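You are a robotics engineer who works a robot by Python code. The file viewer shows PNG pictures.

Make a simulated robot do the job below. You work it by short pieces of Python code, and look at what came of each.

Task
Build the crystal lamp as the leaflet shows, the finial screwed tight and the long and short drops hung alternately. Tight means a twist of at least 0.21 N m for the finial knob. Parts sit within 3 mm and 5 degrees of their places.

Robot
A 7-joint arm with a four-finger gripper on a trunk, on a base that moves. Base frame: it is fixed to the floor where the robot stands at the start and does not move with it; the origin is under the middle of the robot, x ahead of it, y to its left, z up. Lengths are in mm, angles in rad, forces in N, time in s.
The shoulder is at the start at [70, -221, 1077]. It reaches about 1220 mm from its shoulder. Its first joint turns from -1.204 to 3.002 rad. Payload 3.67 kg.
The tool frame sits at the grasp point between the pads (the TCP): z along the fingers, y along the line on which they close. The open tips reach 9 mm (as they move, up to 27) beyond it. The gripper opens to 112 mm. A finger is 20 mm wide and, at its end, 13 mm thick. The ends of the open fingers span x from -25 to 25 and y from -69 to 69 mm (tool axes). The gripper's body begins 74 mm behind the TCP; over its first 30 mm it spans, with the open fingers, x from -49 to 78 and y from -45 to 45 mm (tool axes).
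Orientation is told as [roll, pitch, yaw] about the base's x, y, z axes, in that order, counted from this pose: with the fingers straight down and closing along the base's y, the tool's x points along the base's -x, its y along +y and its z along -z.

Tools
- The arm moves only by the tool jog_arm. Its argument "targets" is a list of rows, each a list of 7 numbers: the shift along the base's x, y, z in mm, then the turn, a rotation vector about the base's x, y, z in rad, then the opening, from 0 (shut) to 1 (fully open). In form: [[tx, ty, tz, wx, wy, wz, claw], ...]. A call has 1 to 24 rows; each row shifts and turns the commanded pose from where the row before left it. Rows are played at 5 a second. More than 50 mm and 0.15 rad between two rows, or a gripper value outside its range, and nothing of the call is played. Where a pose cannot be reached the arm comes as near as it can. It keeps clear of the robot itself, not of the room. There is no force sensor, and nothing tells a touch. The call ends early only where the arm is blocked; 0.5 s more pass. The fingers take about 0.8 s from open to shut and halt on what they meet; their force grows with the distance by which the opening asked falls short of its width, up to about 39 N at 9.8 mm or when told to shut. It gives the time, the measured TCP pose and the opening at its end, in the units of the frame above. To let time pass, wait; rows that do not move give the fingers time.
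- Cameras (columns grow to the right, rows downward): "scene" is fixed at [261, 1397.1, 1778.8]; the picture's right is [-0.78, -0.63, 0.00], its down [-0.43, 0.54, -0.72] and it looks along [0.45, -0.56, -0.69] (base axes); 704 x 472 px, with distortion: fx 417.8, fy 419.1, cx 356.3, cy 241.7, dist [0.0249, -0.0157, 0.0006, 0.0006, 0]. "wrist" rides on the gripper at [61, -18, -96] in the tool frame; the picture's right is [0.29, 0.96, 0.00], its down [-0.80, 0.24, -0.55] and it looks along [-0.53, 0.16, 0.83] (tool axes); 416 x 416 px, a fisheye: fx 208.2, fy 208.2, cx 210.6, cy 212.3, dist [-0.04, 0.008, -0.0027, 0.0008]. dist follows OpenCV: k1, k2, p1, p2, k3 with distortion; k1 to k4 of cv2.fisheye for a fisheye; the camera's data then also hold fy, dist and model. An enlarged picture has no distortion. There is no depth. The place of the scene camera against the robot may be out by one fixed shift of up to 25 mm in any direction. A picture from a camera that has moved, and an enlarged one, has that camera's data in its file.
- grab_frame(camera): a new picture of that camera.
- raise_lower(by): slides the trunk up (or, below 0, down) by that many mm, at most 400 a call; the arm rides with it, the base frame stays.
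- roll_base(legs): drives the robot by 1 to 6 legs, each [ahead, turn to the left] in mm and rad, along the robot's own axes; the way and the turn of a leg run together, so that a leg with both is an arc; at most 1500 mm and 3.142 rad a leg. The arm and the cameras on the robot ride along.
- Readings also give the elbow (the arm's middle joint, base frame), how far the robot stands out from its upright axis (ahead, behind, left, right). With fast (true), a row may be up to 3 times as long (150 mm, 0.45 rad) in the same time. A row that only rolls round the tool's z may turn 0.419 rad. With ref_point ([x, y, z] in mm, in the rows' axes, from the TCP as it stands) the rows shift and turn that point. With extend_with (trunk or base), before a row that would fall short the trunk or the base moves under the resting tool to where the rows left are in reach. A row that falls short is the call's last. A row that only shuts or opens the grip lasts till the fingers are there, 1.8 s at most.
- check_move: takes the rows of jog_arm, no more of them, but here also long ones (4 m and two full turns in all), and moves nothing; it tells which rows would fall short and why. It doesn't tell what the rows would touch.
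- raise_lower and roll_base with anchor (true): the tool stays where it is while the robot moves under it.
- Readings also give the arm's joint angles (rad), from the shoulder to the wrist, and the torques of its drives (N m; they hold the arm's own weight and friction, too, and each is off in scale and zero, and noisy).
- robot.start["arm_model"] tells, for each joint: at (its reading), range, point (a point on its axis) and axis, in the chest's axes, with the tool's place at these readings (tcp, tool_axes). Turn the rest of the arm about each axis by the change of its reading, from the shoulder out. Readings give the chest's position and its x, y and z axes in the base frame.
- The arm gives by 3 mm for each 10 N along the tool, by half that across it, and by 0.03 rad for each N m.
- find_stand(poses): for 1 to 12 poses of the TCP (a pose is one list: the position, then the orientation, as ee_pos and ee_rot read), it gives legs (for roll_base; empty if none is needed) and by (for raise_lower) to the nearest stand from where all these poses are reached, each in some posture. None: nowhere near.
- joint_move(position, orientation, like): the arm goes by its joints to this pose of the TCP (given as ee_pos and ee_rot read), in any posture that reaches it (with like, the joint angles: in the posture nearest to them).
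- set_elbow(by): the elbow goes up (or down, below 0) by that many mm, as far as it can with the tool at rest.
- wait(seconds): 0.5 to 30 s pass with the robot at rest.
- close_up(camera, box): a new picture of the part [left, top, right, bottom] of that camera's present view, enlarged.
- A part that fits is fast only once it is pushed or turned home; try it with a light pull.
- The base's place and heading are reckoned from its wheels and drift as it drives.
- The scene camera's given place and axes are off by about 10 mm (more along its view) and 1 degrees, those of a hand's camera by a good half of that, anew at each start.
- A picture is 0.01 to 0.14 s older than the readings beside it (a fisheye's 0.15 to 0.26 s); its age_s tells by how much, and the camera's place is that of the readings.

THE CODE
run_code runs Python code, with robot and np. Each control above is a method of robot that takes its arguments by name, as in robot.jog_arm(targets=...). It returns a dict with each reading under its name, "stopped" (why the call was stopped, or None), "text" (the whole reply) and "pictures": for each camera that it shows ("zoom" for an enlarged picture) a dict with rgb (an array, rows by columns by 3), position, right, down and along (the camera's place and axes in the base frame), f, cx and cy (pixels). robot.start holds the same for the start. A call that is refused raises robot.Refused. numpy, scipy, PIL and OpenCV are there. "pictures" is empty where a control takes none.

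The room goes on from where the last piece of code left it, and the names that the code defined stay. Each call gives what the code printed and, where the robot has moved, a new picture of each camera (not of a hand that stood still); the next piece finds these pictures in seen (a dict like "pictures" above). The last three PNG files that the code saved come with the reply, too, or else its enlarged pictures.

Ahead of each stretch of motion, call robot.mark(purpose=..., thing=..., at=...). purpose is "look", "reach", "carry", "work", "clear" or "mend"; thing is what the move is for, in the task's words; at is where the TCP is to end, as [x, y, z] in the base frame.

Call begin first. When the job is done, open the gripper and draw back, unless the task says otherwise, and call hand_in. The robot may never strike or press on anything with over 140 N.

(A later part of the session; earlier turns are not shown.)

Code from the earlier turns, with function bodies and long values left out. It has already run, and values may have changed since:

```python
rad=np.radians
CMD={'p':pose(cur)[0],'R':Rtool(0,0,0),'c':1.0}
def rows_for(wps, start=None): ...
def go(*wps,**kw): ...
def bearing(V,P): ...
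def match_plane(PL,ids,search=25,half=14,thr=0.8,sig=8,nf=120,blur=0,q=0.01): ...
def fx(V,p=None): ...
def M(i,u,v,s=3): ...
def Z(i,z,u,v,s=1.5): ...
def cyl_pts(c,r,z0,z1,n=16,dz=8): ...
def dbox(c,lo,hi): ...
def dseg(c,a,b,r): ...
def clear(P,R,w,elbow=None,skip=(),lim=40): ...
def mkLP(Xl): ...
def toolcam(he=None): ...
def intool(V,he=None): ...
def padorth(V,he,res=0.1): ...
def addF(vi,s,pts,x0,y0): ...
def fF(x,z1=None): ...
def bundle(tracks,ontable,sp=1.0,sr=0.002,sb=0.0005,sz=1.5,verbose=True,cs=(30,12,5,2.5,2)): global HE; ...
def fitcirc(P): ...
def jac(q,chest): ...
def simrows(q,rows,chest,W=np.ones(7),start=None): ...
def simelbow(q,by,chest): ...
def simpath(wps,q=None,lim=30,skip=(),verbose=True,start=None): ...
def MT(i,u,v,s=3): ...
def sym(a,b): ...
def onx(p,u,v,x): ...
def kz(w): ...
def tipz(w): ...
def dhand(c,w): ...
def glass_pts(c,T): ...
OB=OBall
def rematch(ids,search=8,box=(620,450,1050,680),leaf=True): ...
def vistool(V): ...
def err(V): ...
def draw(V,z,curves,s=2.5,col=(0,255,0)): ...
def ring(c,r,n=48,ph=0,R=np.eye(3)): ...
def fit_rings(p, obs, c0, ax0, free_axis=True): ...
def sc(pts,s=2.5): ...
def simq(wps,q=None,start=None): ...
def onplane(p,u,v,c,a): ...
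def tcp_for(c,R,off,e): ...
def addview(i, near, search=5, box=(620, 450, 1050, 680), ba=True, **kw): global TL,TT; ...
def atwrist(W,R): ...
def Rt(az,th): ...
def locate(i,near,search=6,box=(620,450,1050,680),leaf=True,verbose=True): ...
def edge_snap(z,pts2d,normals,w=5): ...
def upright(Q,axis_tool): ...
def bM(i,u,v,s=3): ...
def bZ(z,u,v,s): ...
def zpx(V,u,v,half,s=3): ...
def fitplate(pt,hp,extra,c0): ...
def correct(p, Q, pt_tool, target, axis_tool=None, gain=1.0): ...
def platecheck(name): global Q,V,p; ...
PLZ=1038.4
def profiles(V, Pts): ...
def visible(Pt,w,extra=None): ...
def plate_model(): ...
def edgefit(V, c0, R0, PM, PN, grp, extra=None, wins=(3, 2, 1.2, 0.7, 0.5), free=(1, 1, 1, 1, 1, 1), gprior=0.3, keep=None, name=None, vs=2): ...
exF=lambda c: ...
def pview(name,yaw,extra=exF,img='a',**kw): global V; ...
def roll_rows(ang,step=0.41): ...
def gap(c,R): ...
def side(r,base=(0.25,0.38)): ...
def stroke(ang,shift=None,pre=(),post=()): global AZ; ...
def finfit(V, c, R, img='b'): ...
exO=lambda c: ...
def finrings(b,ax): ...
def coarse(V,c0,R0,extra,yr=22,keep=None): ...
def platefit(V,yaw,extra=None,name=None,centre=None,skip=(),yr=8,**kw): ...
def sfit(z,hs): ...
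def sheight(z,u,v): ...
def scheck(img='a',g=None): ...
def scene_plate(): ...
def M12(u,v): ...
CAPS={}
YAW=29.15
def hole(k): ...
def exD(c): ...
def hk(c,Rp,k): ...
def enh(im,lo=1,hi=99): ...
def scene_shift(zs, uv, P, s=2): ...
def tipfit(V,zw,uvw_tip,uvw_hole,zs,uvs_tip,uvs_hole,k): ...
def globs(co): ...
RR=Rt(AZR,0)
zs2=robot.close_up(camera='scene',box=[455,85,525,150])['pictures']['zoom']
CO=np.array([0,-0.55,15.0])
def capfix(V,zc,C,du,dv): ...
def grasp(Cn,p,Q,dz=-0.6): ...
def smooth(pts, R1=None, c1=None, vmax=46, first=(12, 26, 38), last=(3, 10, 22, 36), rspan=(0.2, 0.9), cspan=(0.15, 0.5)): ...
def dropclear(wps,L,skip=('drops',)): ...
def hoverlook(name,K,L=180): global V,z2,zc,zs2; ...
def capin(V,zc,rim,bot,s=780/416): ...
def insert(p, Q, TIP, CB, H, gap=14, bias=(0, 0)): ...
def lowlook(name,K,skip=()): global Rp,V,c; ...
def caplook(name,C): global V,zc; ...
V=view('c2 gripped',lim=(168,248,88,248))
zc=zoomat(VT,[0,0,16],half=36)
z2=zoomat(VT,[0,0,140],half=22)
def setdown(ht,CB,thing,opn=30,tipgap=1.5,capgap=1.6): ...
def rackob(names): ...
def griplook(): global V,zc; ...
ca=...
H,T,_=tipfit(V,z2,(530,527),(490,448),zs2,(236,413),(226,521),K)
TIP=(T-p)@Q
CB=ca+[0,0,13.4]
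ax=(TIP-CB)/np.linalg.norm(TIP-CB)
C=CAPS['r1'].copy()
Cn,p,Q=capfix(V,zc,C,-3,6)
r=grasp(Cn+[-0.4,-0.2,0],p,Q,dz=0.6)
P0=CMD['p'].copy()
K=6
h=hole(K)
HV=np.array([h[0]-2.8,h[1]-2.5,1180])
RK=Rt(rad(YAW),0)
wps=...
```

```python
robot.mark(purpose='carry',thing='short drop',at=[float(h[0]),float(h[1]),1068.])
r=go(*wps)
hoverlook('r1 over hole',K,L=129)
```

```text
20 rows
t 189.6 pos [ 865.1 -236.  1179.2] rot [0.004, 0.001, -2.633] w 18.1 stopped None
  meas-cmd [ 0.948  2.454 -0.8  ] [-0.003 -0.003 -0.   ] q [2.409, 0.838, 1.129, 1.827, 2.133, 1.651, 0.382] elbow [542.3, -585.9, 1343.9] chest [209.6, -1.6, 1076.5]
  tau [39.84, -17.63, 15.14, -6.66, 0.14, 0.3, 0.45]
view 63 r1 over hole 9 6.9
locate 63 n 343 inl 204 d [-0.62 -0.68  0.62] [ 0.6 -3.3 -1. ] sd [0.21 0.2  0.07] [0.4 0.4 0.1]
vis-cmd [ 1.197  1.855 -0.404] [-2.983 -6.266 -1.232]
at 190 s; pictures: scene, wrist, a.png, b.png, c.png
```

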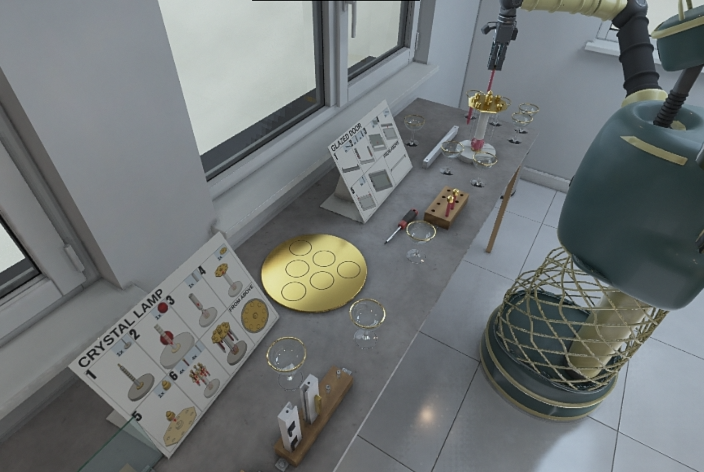

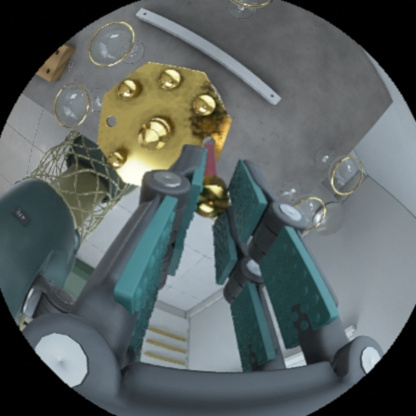

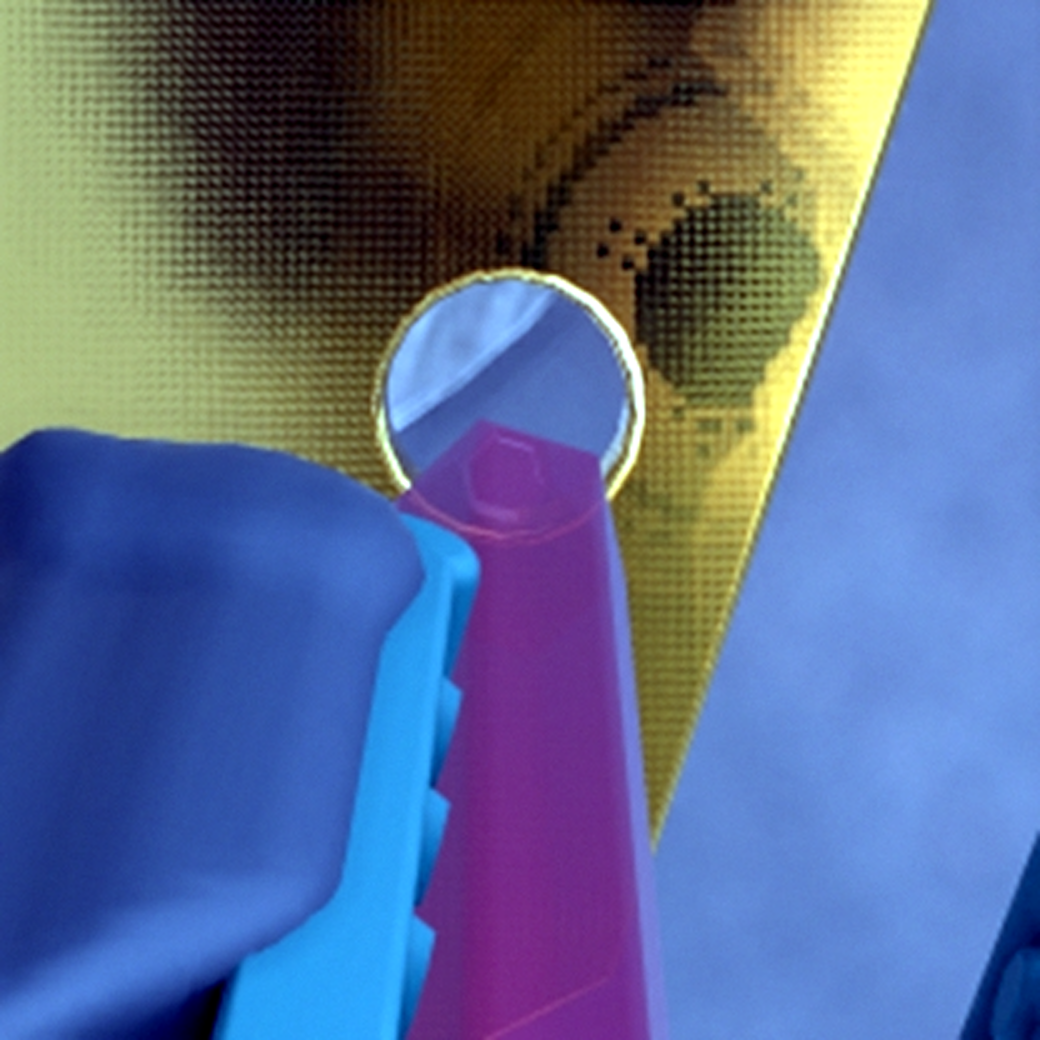

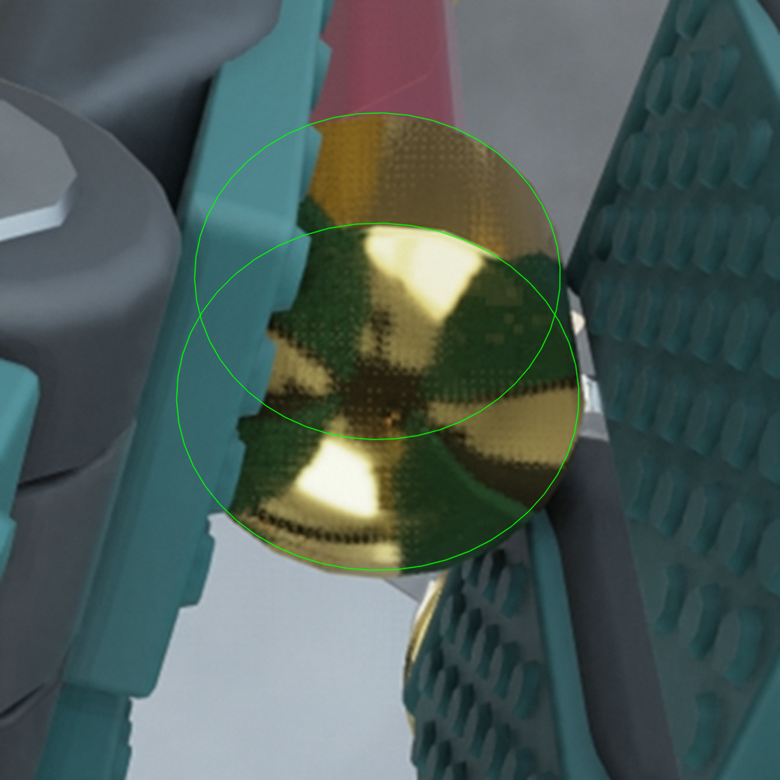

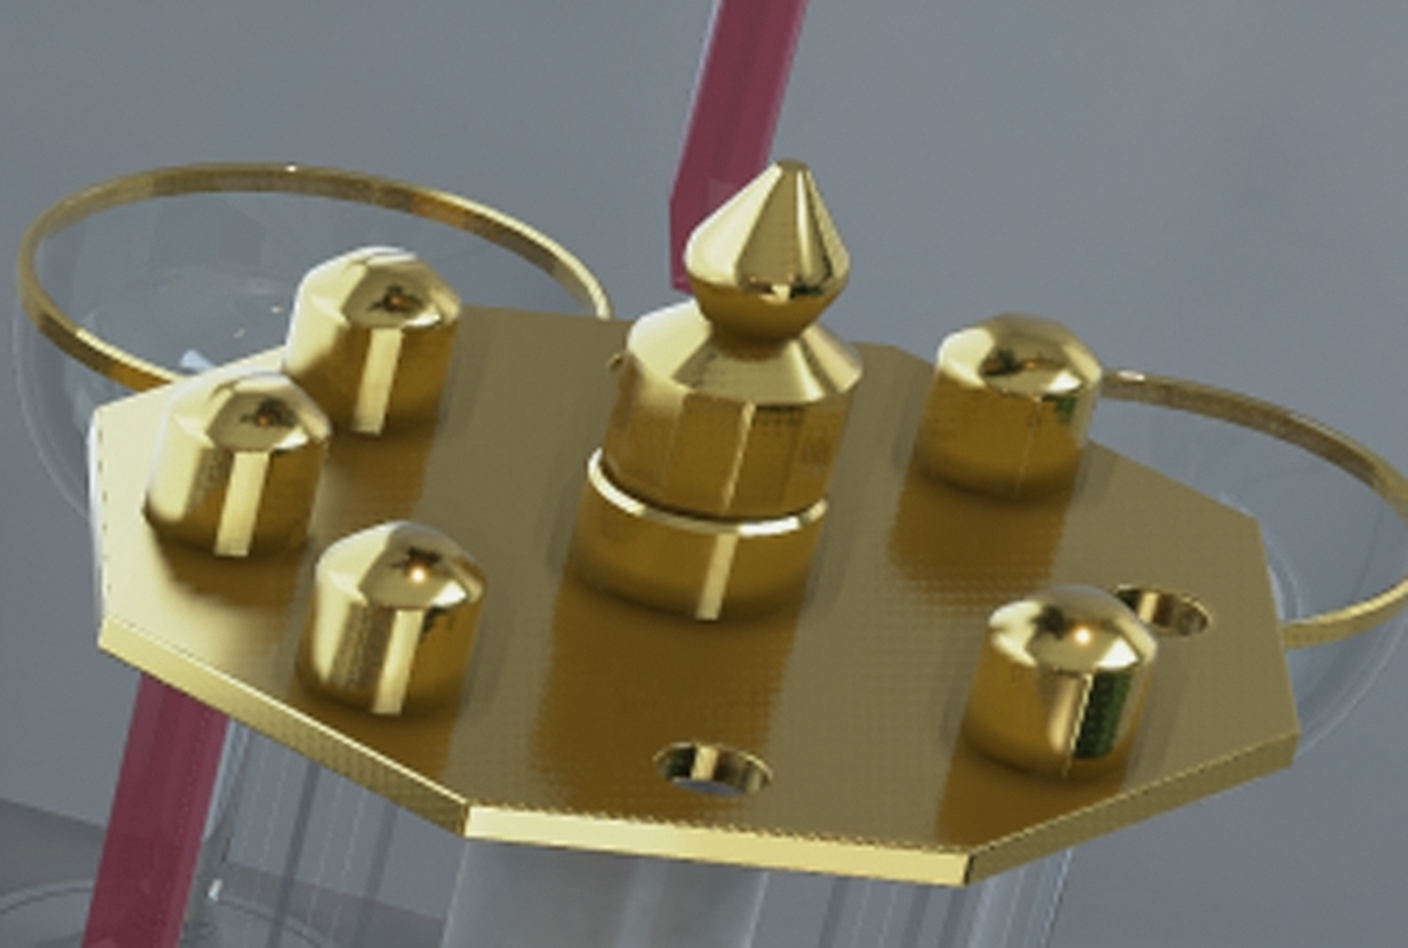

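```python
ca=CO+[0,0.05,-0.3]
H,T,_=tipfit(V,z2,(505,478),(510,404),zs2,(692,283),(665,370),K)
p,Q=vistool(V); TIP=(T-p)@Q; CB=ca+[0,0,13.4]; ax=(TIP-CB)/np.linalg.norm(TIP-CB); print('len',np.linalg.norm(TIP-CB),'axis world',Q@ax)
assert np.hypot(*(T-H)[:2])<5 and 8<T[2]-PLZ<19 and np.hypot(*(Q@ax)[:2])<0.04 and abs(np.linalg.norm(TIP-CB)-102)<2.5
wps=insert(p,Q,TIP,CB,H,gap=17)
simpath(wps,skip=('drops',))
r=go(*wps); print(side(r))
lowlook('r1 low',K,skip=(0,1,3,5,6,7))
```

```text
hole seen [ 866.158 -236.065 1038.4  ] model [ 866.952 -235.954]
tip (array([ 865.302, -236.454, 1050.204]), [0.0, 0.0])
tip-hole [-0.856 -0.389 11.804] tip in tool [ -0.49   -0.881 129.389]
len 101.29081524783359 axis world [ 0.    -0.002 -1.   ]
first shift [ 0.855  0.403 -4.804]
9 rows; end q [2.33 0.87 1.08 1.93 2.04 1.53 0.42] elbow [ 552. -601. 1310.] min margin [0.56 1.24 1.44 0.58 0.73 0.36 2.58] {('finial', 'finger'): (22.6, [865.0, -238.0, 1091.0]), ('hung5', 'finger'): (2.8, [865.0, -238.0, 1084.0]), ('hung7', 'finger'): (8.4, [865.0, -238.0, 1084.0]), ('plate', 'finger'): (20.2, [865.0, -238.0, 1084.0])}
9 rows
t 191.9 pos [ 865.6 -235.8 1083.8] rot [0.004, 0.001, -2.633] w 18.1 stopped None
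  meas-cmd [ 0.575  2.438 -0.106] [-0.003 -0.003 -0.   ] q [2.337, 0.871, 1.066, 1.934, 2.042, 1.52, 0.421] elbow [553.0, -600.5, 1312.8] chest [209.6, -1.7, 1076.5]
  tau [41.17, -18.15, 16.38, -5.72, 0.41, 0.4, 0.42]
[-0.576  0.329]
view 64 r1 low 12 7.9
locate 64 n 192 inl 141 d [ 0.01 -0.65 -0.46] [ 0.  -1.4 -0.5] sd [0.18 0.18 0.08] [0.4 0.4 0.2]
vis-cmd [ 1.101  2.703 -1.044] [-3.696 -4.37  -1.003]
edgefit n 80 inl 54 mad 0.107 off [-0.049  0.063]
edgefit n 79 inl 57 mad 0.077 off [-0.061 -0.118]
plate world [ 838.231 -185.408 1038.176] yaw 28.96 normal [ -8.171  -1.001 999.966]
hole in tool: platefit [-0.233  0.395 44.51 ] located [-0.319  0.241 44.463] CB [ 0.  -0.5 28.1]
at 192 s; pictures: scene, wrist, c.png, b.png
```

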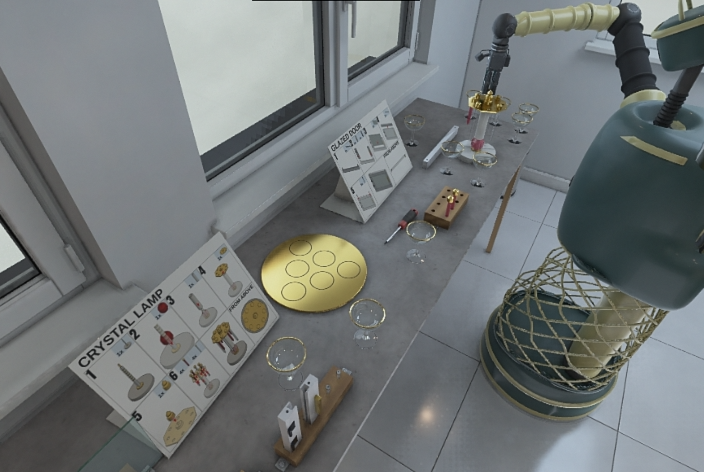

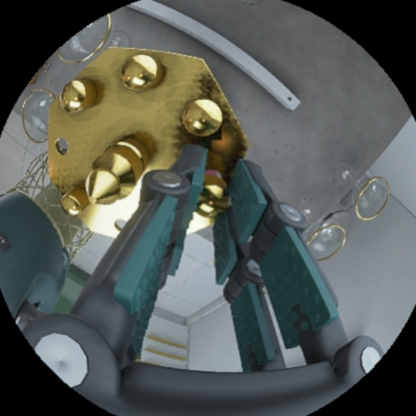

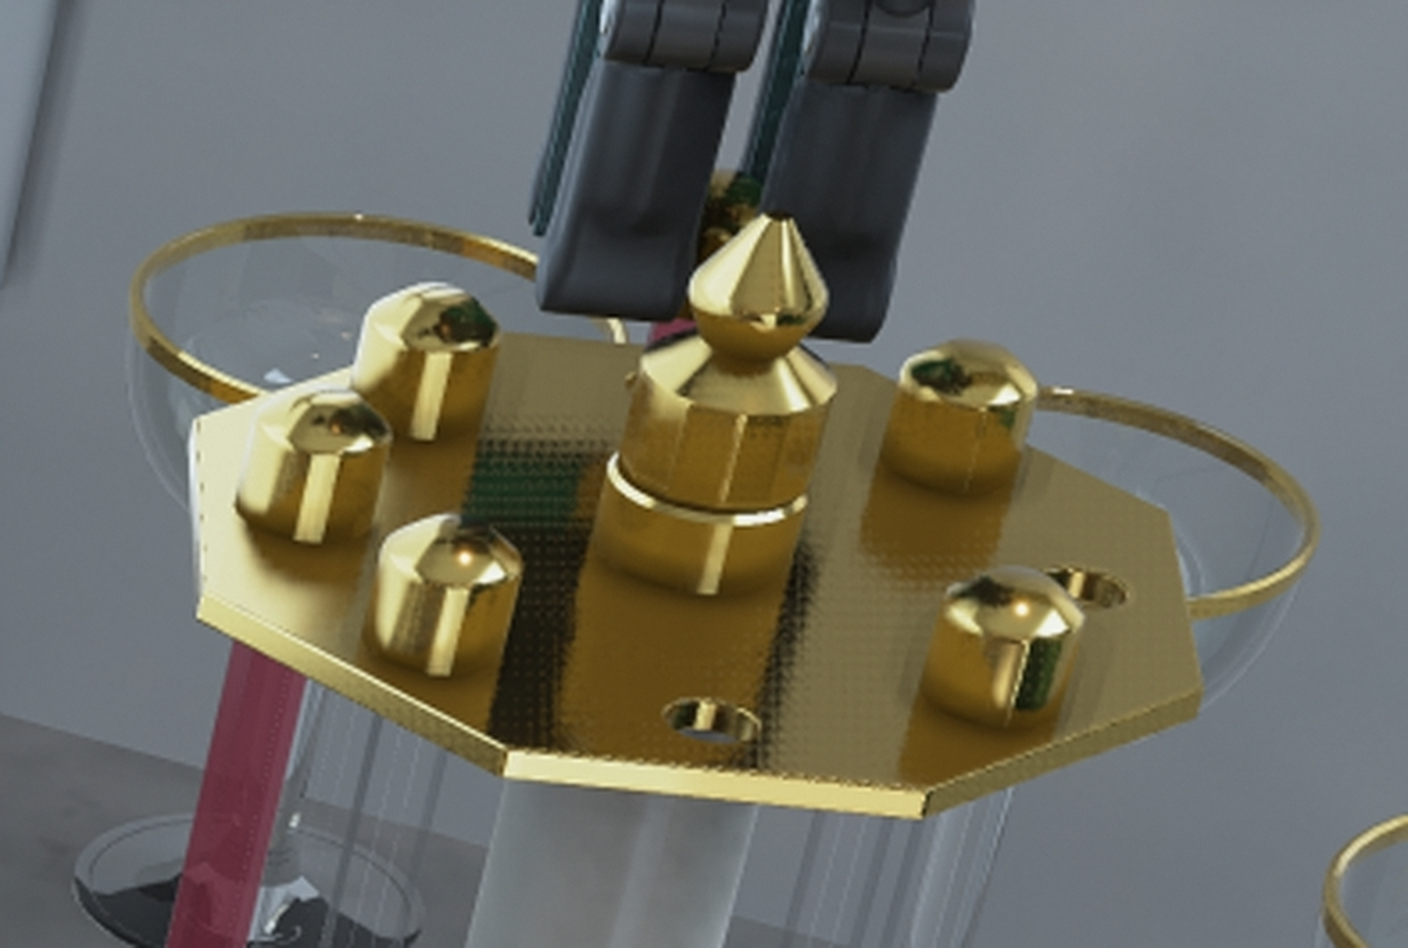

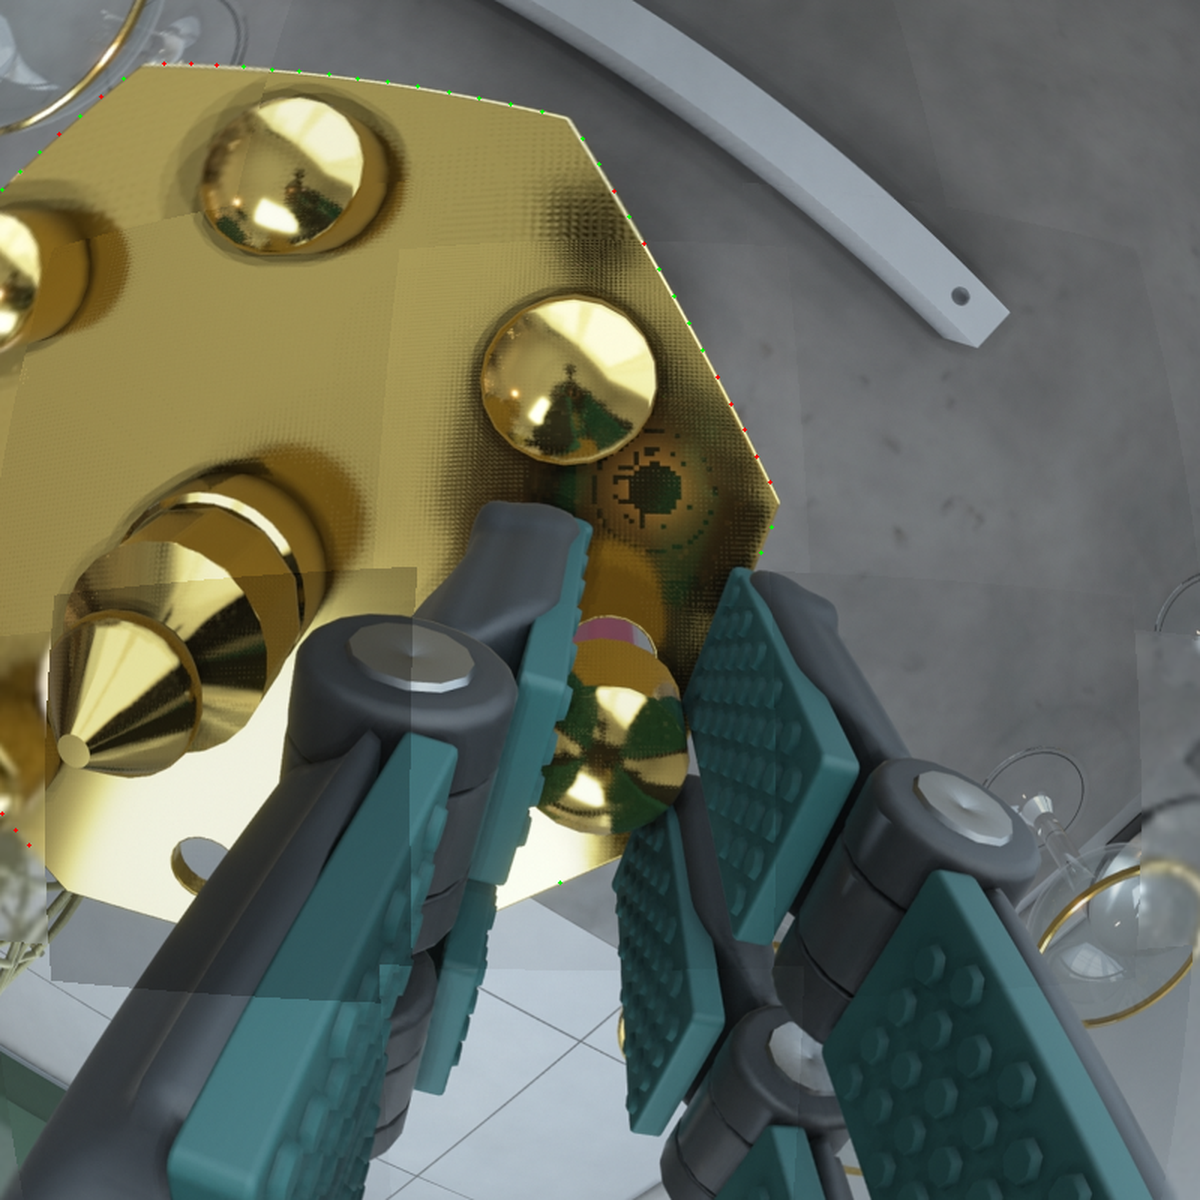

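```python
r=setdown(np.array([-0.25,0.3,44.5]),CB,'short drop',opn=29)
OB['hung6']=cyl_pts(hole(6),10.5,1038,1059)
P0=CMD['p'].copy(); C=CAPS['r2'].copy(); C[2]=919.6; HV=np.array([C[0]-2.2,C[1]-1.0,976])
wps=smooth([P0+[0,0,20],P0+[0,0,42],[864,-226,1134],[853,-175,1150],[830,-80,1146],[790,50,1114],[742,175,1054],[715,236,1008],HV+[2.5,-6,11],HV],R1=RR,c1=36/112,cspan=(0.2,0.5),first=(12,24,28))
simpath(wps); print(np.array([w[0] for w in wps[:7]]).round())
robot.mark(purpose='reach',thing='short drop',at=[float(C[0]),float(C[1]),935.])
r=go(*wps)
caplook('r2 hover',C)
```

```text
down [  0.136  -0.656 -14.8  ]
3 rows
t 192.7 pos [ 867.8 -236.5 1070.4] rot [0.003, 0.001, -2.633] w 18.1 stopped None
  meas-cmd [2.639 2.394 1.294] [-0.002 -0.002 -0.   ] q [2.325, 0.874, 1.056, 1.943, 2.028, 1.503, 0.422] elbow [553.9, -598.6, 1306.3] chest [209.7, -1.6, 1076.5]
  tau [40.6, -16.93, 15.78, -4.8, 0.13, 0.43, 0.43]
2 rows
t 193.9 pos [ 867.3 -237.1 1069.3] rot [0.002, 0.001, -2.635] w 29.3 stopped None
  meas-cmd [2.139 1.794 0.194] [-0.001 -0.002 -0.002] q [2.323, 0.876, 1.056, 1.944, 2.028, 1.501, 0.422] elbow [553.4, -602.8, 1306.2] chest [209.6, -1.7, 1076.5]
  tau [40.25, -17.53, 16.08, -5.26, 0.22, 0.39, 0.42]
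19 rows; end q [2.09 0.03 1.36 1.86 2.03 1.26 0.  ] elbow [ 736. -203. 1327.] min margin [0.58 0.43 1.17 0.58 0.67 0.43 2.54] {('rod', 'finger'): (25.9, [865.0, -239.0, 1081.0]), ('sleeve', 'finger'): (24.5, [865.0, -239.0, 1081.0]), ('plate', 'finger'): (15.7, [865.0, -239.0, 1081.0]), ('finial', 'finger'): (15.7, [865.0, -239.0, 1081.0]), ('hung5', 'finger'): (2.6, [865.0, -239.0, 1081.0]), ('hung7', 'finger'): (8.6, [865.0, -239.0, 1081.0]), ('hung6', 'finger'): (2.4, [865.0, -239.0, 1081.0]), ('drops', 'finger'): (23.1, [705.0, 259.0, 976.0])}
[[ 865. -239. 1081.]
 [ 865. -239. 1105.]
 [ 864. -230. 1131.]
 [ 856. -190. 1149.]
 [ 846. -146. 1150.]
 [ 836. -102. 1147.]
 [ 824.  -58. 1144.]]
19 rows
t 198.0 pos [707.5 261.  977.4] rot [0.002, 0.0, -1.437] w 36.0 stopped None
  meas-cmd [2.798 1.516 1.4  ] [ 0.    -0.002 -0.001] q [2.086, 0.033, 1.363, 1.864, 2.03, 1.265, 0.0] elbow [738.6, -202.6, 1325.9] chest [209.8, 0.5, 1076.2]
  tau [45.12, 8.03, 15.82, -5.09, 0.15, 0.33, 0.43]
view 65 r2 hover 9 6.1
at 198 s; pictures: scene, wrist, a.png, c.png
```

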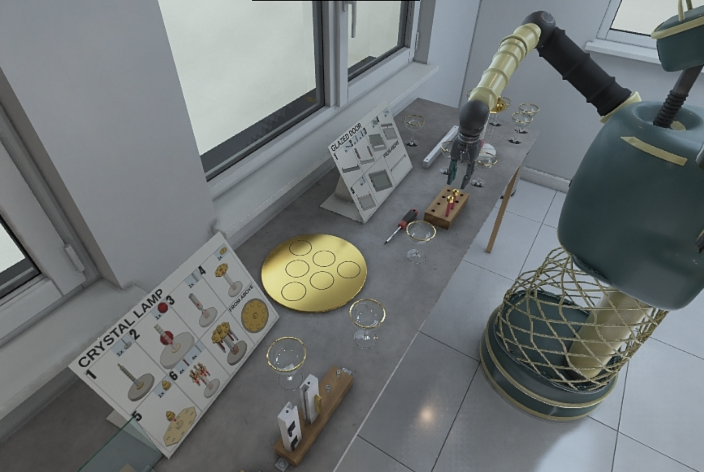

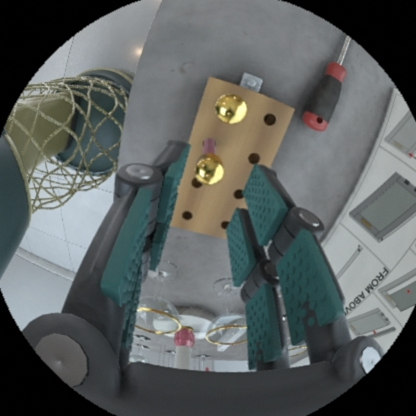

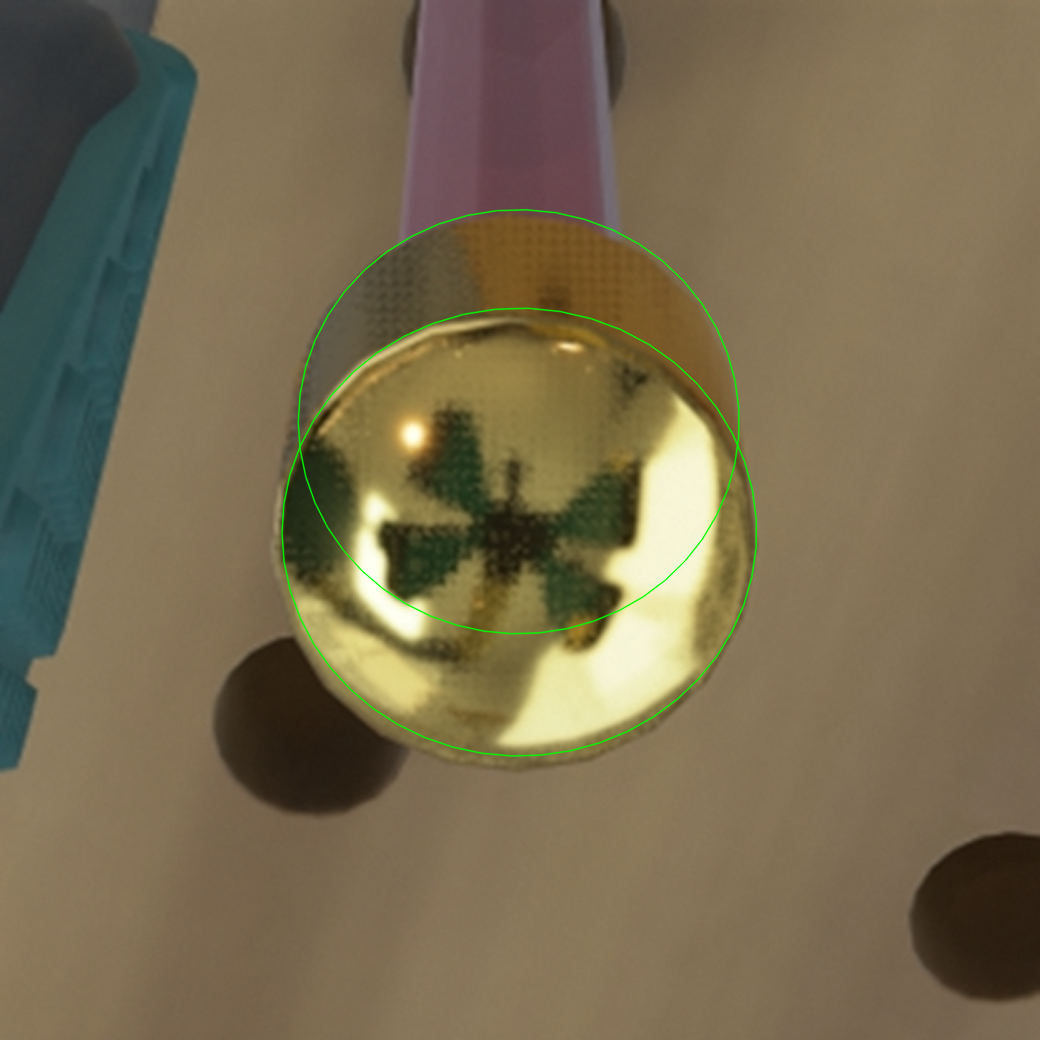

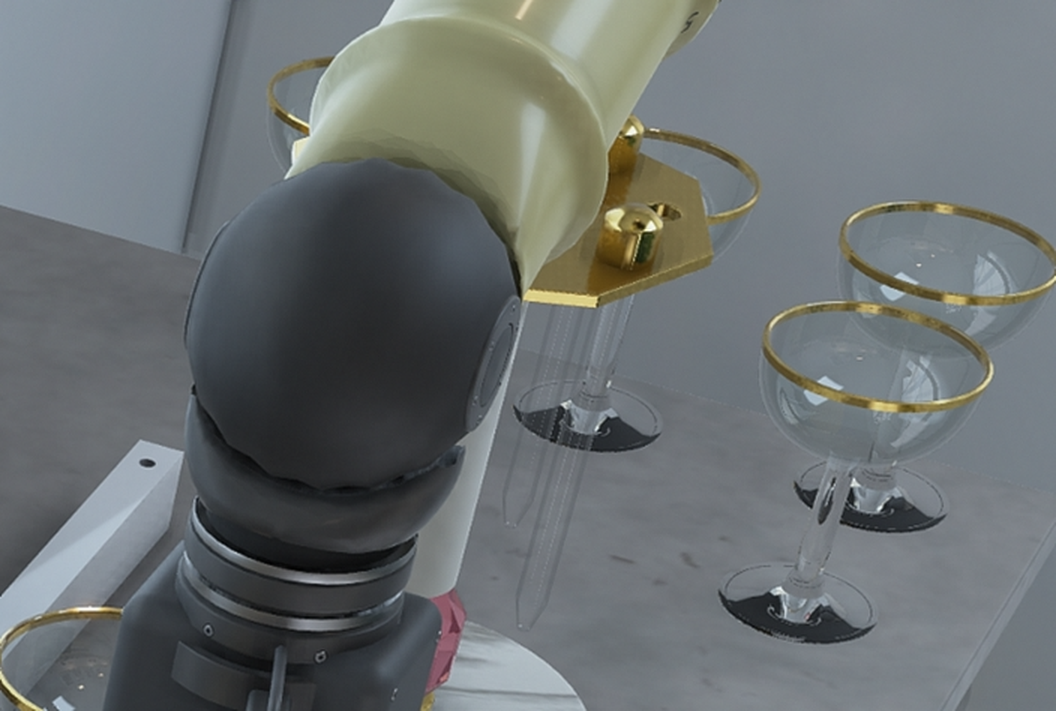

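```python
Cn,p,Q=capfix(V,zc,C,-4,10)
r=grasp(Cn+[0,-0.2,0],p,Q,dz=0.6)
rackob(['r3'])
P0=CMD['p'].copy(); K=4; h=hole(K); HV=np.array([h[0]-2.6,h[1]-2.8,1180]); RK=Rt(rad(YAW+90),0)
wps=smooth([P0+[0,0,30],P0+[0,0,62],P0+[5,-28,128],[726,140,1135],[745,20,1186],[762,-90,1212],[772,-172,1214],HV+[-6,14,19],HV+[-1,2,5],HV],R1=RK)
simpath(wps); dropclear(wps,131,skip=()); griplook()
```

```text
cap [706.935 259.995 919.6  ] in tool [-0.441 -0.499 57.258]
vis-cmd [2.654 0.967 0.858] [ 0.828 -0.235  0.394]
shift [  0.12   -0.595 -41.658]
7 rows
t 200.6 pos [707.2 258.8 934.3] rot [0.0, 0.0, -1.435] w 19.3 stopped None
  meas-cmd [ 2.377 -0.089 -0.042] [0.    0.    0.001] q [2.051, 0.019, 1.318, 1.883, 1.979, 1.216, 0.023] elbow [744.2, -194.1, 1307.6] chest [209.8, 0.6, 1076.2]
  tau [45.11, 6.56, 15.35, -4.09, 0.23, 0.42, 0.45]
19 rows; end q [ 2.16  0.93  1.54  2.    2.09  1.82 -0.95] elbow [ 561. -617. 1265.] min margin [0.75 0.43 1.   0.52 0.67 0.17 2.05] {('drops', 'finger'): (14.1, [705.0, 259.0, 946.0])}
drop clearance {'drops': (32.1, [707.0, 260.0, 972.0]), 'hung3': (18.1, [777.0, -184.0, 1208.0]), 'plate': (11.2, [787.0, -215.0, 1180.0]), 'finial': (38.0, [784.0, -207.0, 1193.0]), 'hung5': (27.5, [787.0, -215.0, 1180.0]), 'sleeve': (39.5, [787.0, -215.0, 1180.0])}
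view 66 gripped 0 0.8
at 201 s; pictures: scene, wrist, b.png
```

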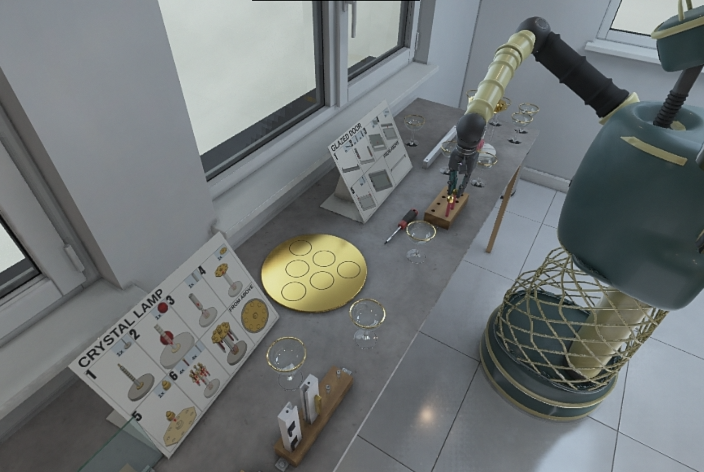

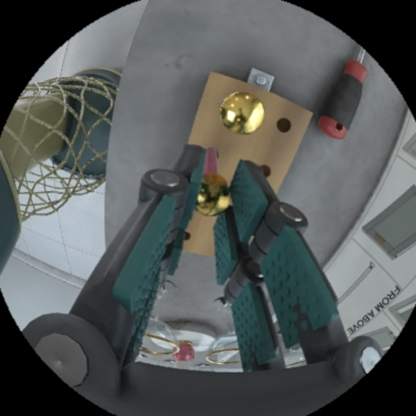

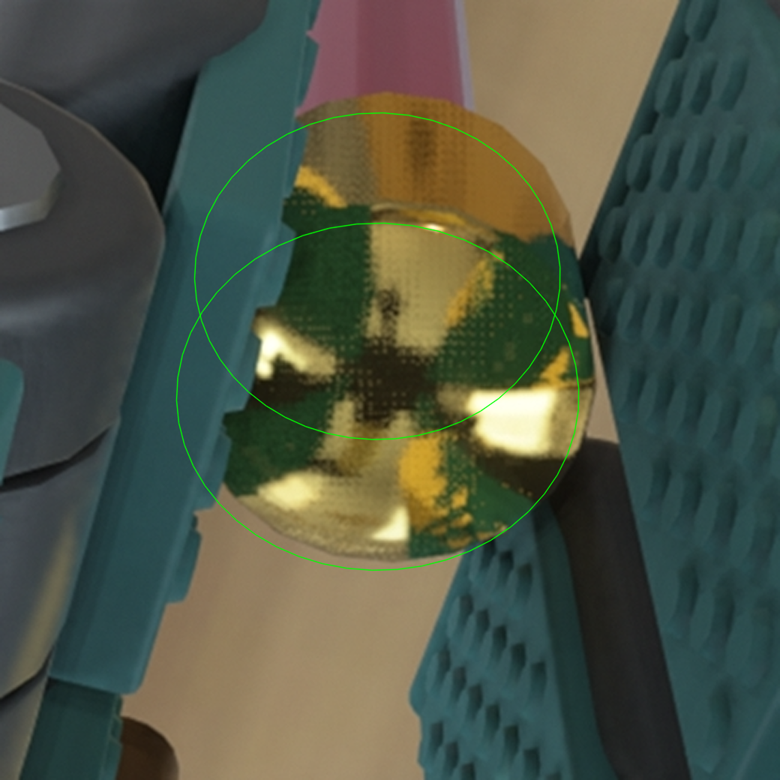

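```python
HV=HV-RK@np.array([1.0,0,0])
wps=smooth([P0+[0,0,30],P0+[0,0,62],P0+[5,-28,128],[726,140,1135],[745,20,1186],[760,-90,1213],[770,-172,1216],HV+[-7,13,19],HV+[-1,2,5],HV],R1=RK)
rows,_=rows_for(wps); t_=robot.check_move(targets=rows)['text']; print(t_); assert 'every row' in t_
robot.mark(purpose='carry',thing='short drop',at=[float(h[0]),float(h[1]),1068.])
r=go(*wps)
hoverlook('r2 over hole',K,L=129)
```

```text
every row is in reach
19 rows
t 204.5 pos [ 787.7 -216.8 1181.4] rot [0.002, 0.001, -1.06] w 19.3 stopped None
  meas-cmd [1.767 0.425 1.4  ] [ 0.002 -0.001  0.002] q [2.22, 0.934, 1.477, 1.998, 2.107, 1.792, -0.974] elbow [550.7, -620.1, 1276.3] chest [209.9, 0.2, 1075.9]
  tau [38.17, -15.84, 14.96, -5.95, 0.22, 0.4, 0.45]
view 67 r2 over hole 9 8.7
locate 67 n 163 inl 107 d [-1.06  1.4   0.29] [0.2 0.9 0.6] sd [0.33 0.26 0.28] [0.5 0.6 0.3]
vis-cmd [0.614 1.263 1.767] [1.681 0.37  2.747]
at 205 s; pictures: scene, wrist, a.png, b.png, c.png
```

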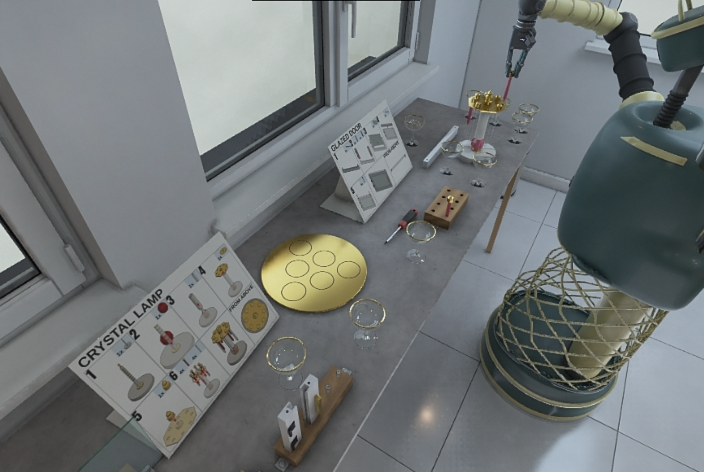

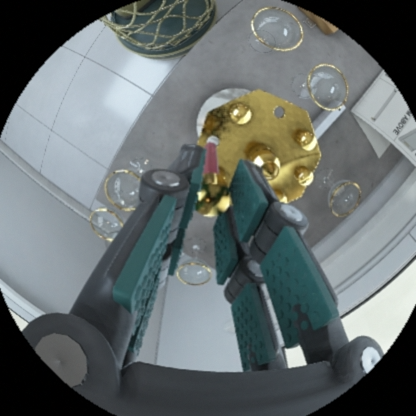

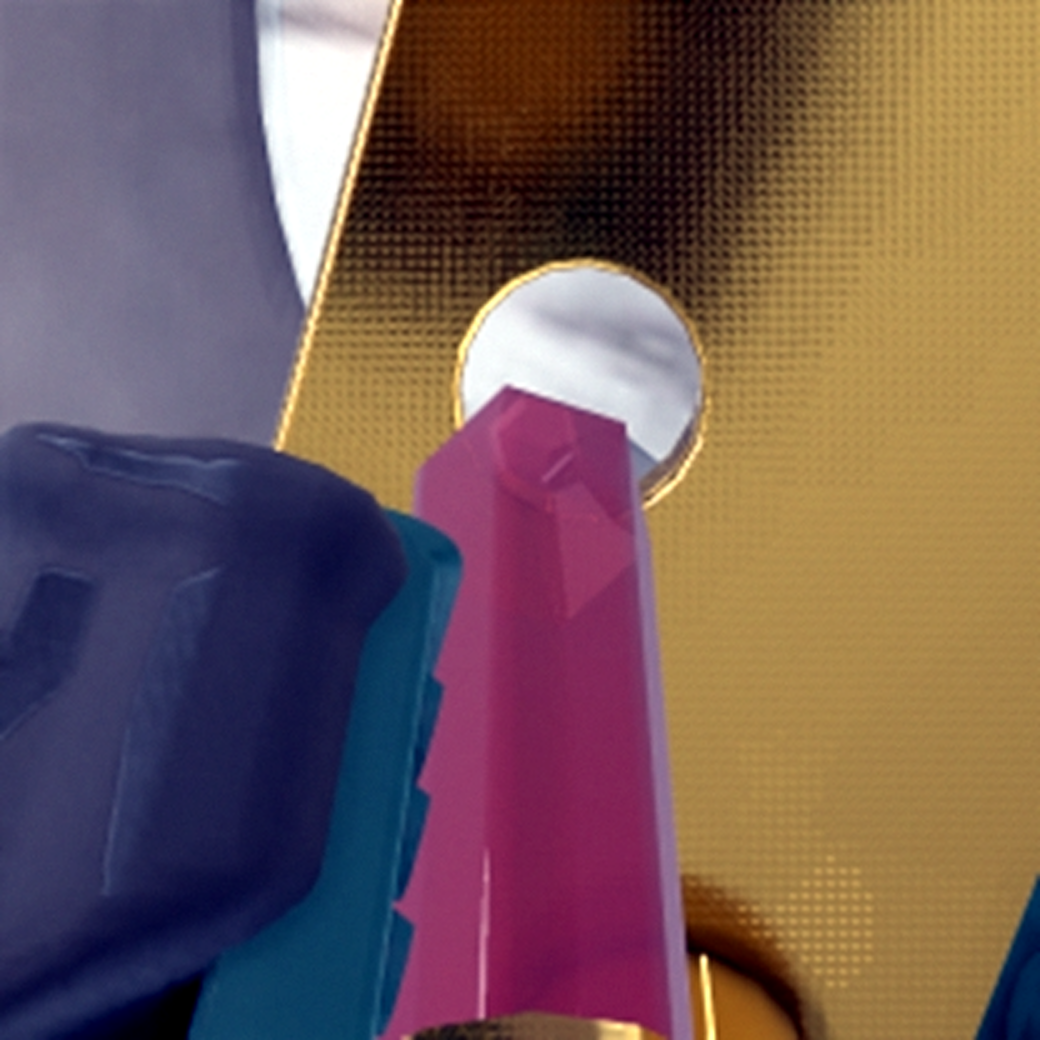

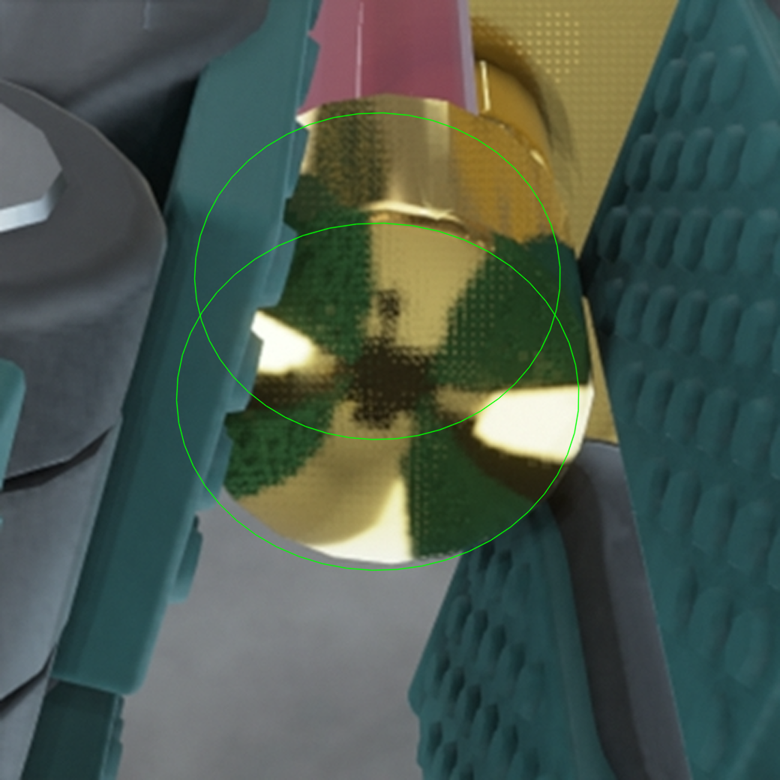

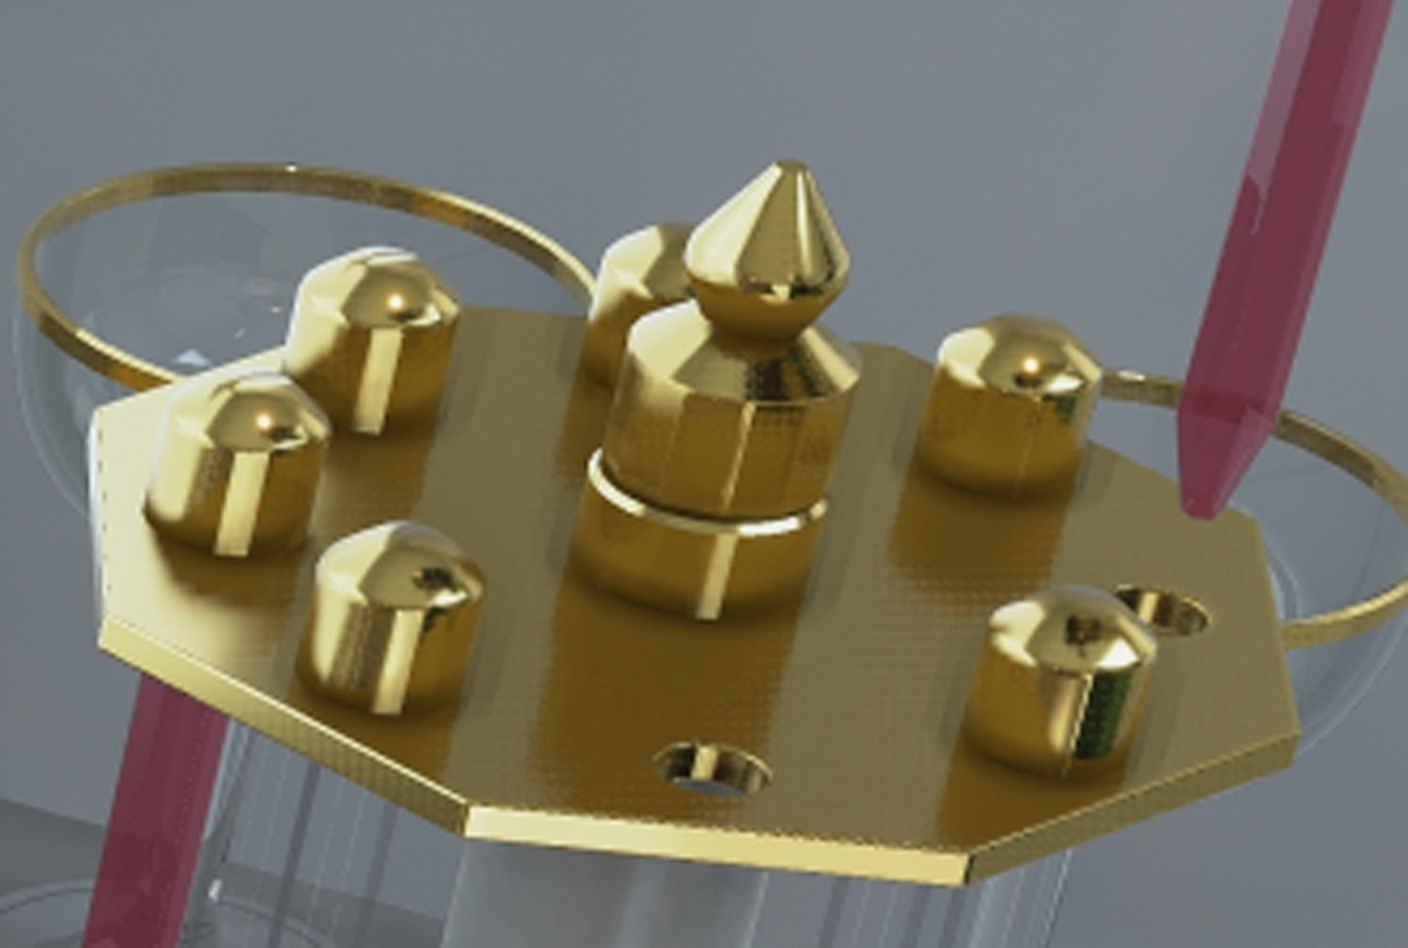

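```python
ca,cb=capin(V,zc,[(375,207),(420,208),(460,220),(594,385),(580,455),(548,502),(480,547),(410,562),(340,557),(280,533),(228,490)],[(330,103),(390,94),(447,101),(495,126),(540,168)])
H,T,_=tipfit(V,z2,(535,441),(582,389),zs2,(1200,509),(1154,610),K)
p,Q=vistool(V); TIP=(T-p)@Q; CB=(0.7*ca+0.3*cb)+[0,0,13.4]; ax=(TIP-CB)/np.linalg.norm(TIP-CB); print('len',np.linalg.norm(TIP-CB),'axis world',Q@ax)
assert np.hypot(*(T-H)[:2])<5 and 8<T[2]-PLZ<19 and np.hypot(*(Q@ax)[:2])<0.04 and abs(np.linalg.norm(TIP-CB)-102)<2.5
wps=insert(p,Q,TIP,CB,H,gap=17)
simpath(wps,skip=('drops',))
r=go(*wps); print(side(r))
lowlook('r2 low',K,skip=(0,1,3,4,5,6,7))
```

```text
rim [ 1.8   -0.371 13.264] sd 0.1 if x=0 [ 0.     0.198 16.492]
hole seen [ 788.153 -212.694 1038.4  ] model [ 788.046 -213.552]
tip (array([ 785.948, -214.178, 1051.816]), [0.15, 0.15])
tip-hole [-2.204 -1.484 13.416] tip in tool [  1.634   0.286 129.954]
len 102.32281740263606 axis world [ 0.002  0.007 -1.   ]
first shift [ 2.19   1.434 -6.416]
9 rows; end q [ 2.12  0.98  1.42  2.11  1.99  1.67 -0.95] elbow [ 557. -631. 1240.] min margin [0.75 1.33 1.09 0.4  0.76 0.22 2.03] {('finial', 'finger'): (22.0, [788.0, -215.0, 1088.0]), ('hung5', 'finger'): (4.1, [788.0, -215.0, 1081.0]), ('hung3', 'finger'): (7.1, [788.0, -215.0, 1081.0]), ('plate', 'finger'): (17.5, [788.0, -215.0, 1081.0]), ('sleeve', 'finger'): (28.4, [788.0, -215.0, 1081.0])}
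9 rows
t 206.4 pos [ 791.2 -214.4 1080.4] rot [-0.002, 0.004, -1.059] w 18.7 stopped None
  meas-cmd [ 2.894  0.727 -0.863] [0.003 0.004 0.003] q [2.114, 0.972, 1.415, 2.108, 1.986, 1.672, -0.948] elbow [559.9, -631.2, 1240.0] chest [210.2, -1.6, 1076.7]
  tau [39.11, -14.89, 16.08, -4.86, -0.26, -0.25, 0.46]
[3.004 1.451]
view 68 r2 low 12 7.8
locate 68 n 79 inl 46 d [-1.07  0.53  2.78] [-1.   1.1 -0.2] sd [0.25 0.25 0.18] [0.4 0.6 0.3]
vis-cmd [2.353 0.919 2.642] [0.251 4.421 2.445]
edgefit n 74 inl 53 mad 0.093 off [ 0.322 -0.212]
edgefit n 72 inl 56 mad 0.076 off [0.403 0.14 ]
plate world [ 839.674 -184.713 1038.092] yaw 29.47 normal [-10.96   16.484 999.804]
hole in tool: platefit [ 1.453 -0.651 45.903] located [ 2.439 -1.276 45.517] CB [ 1.26  -0.2   27.633]
at 206 s; pictures: scene, wrist, c.png, b.png
```

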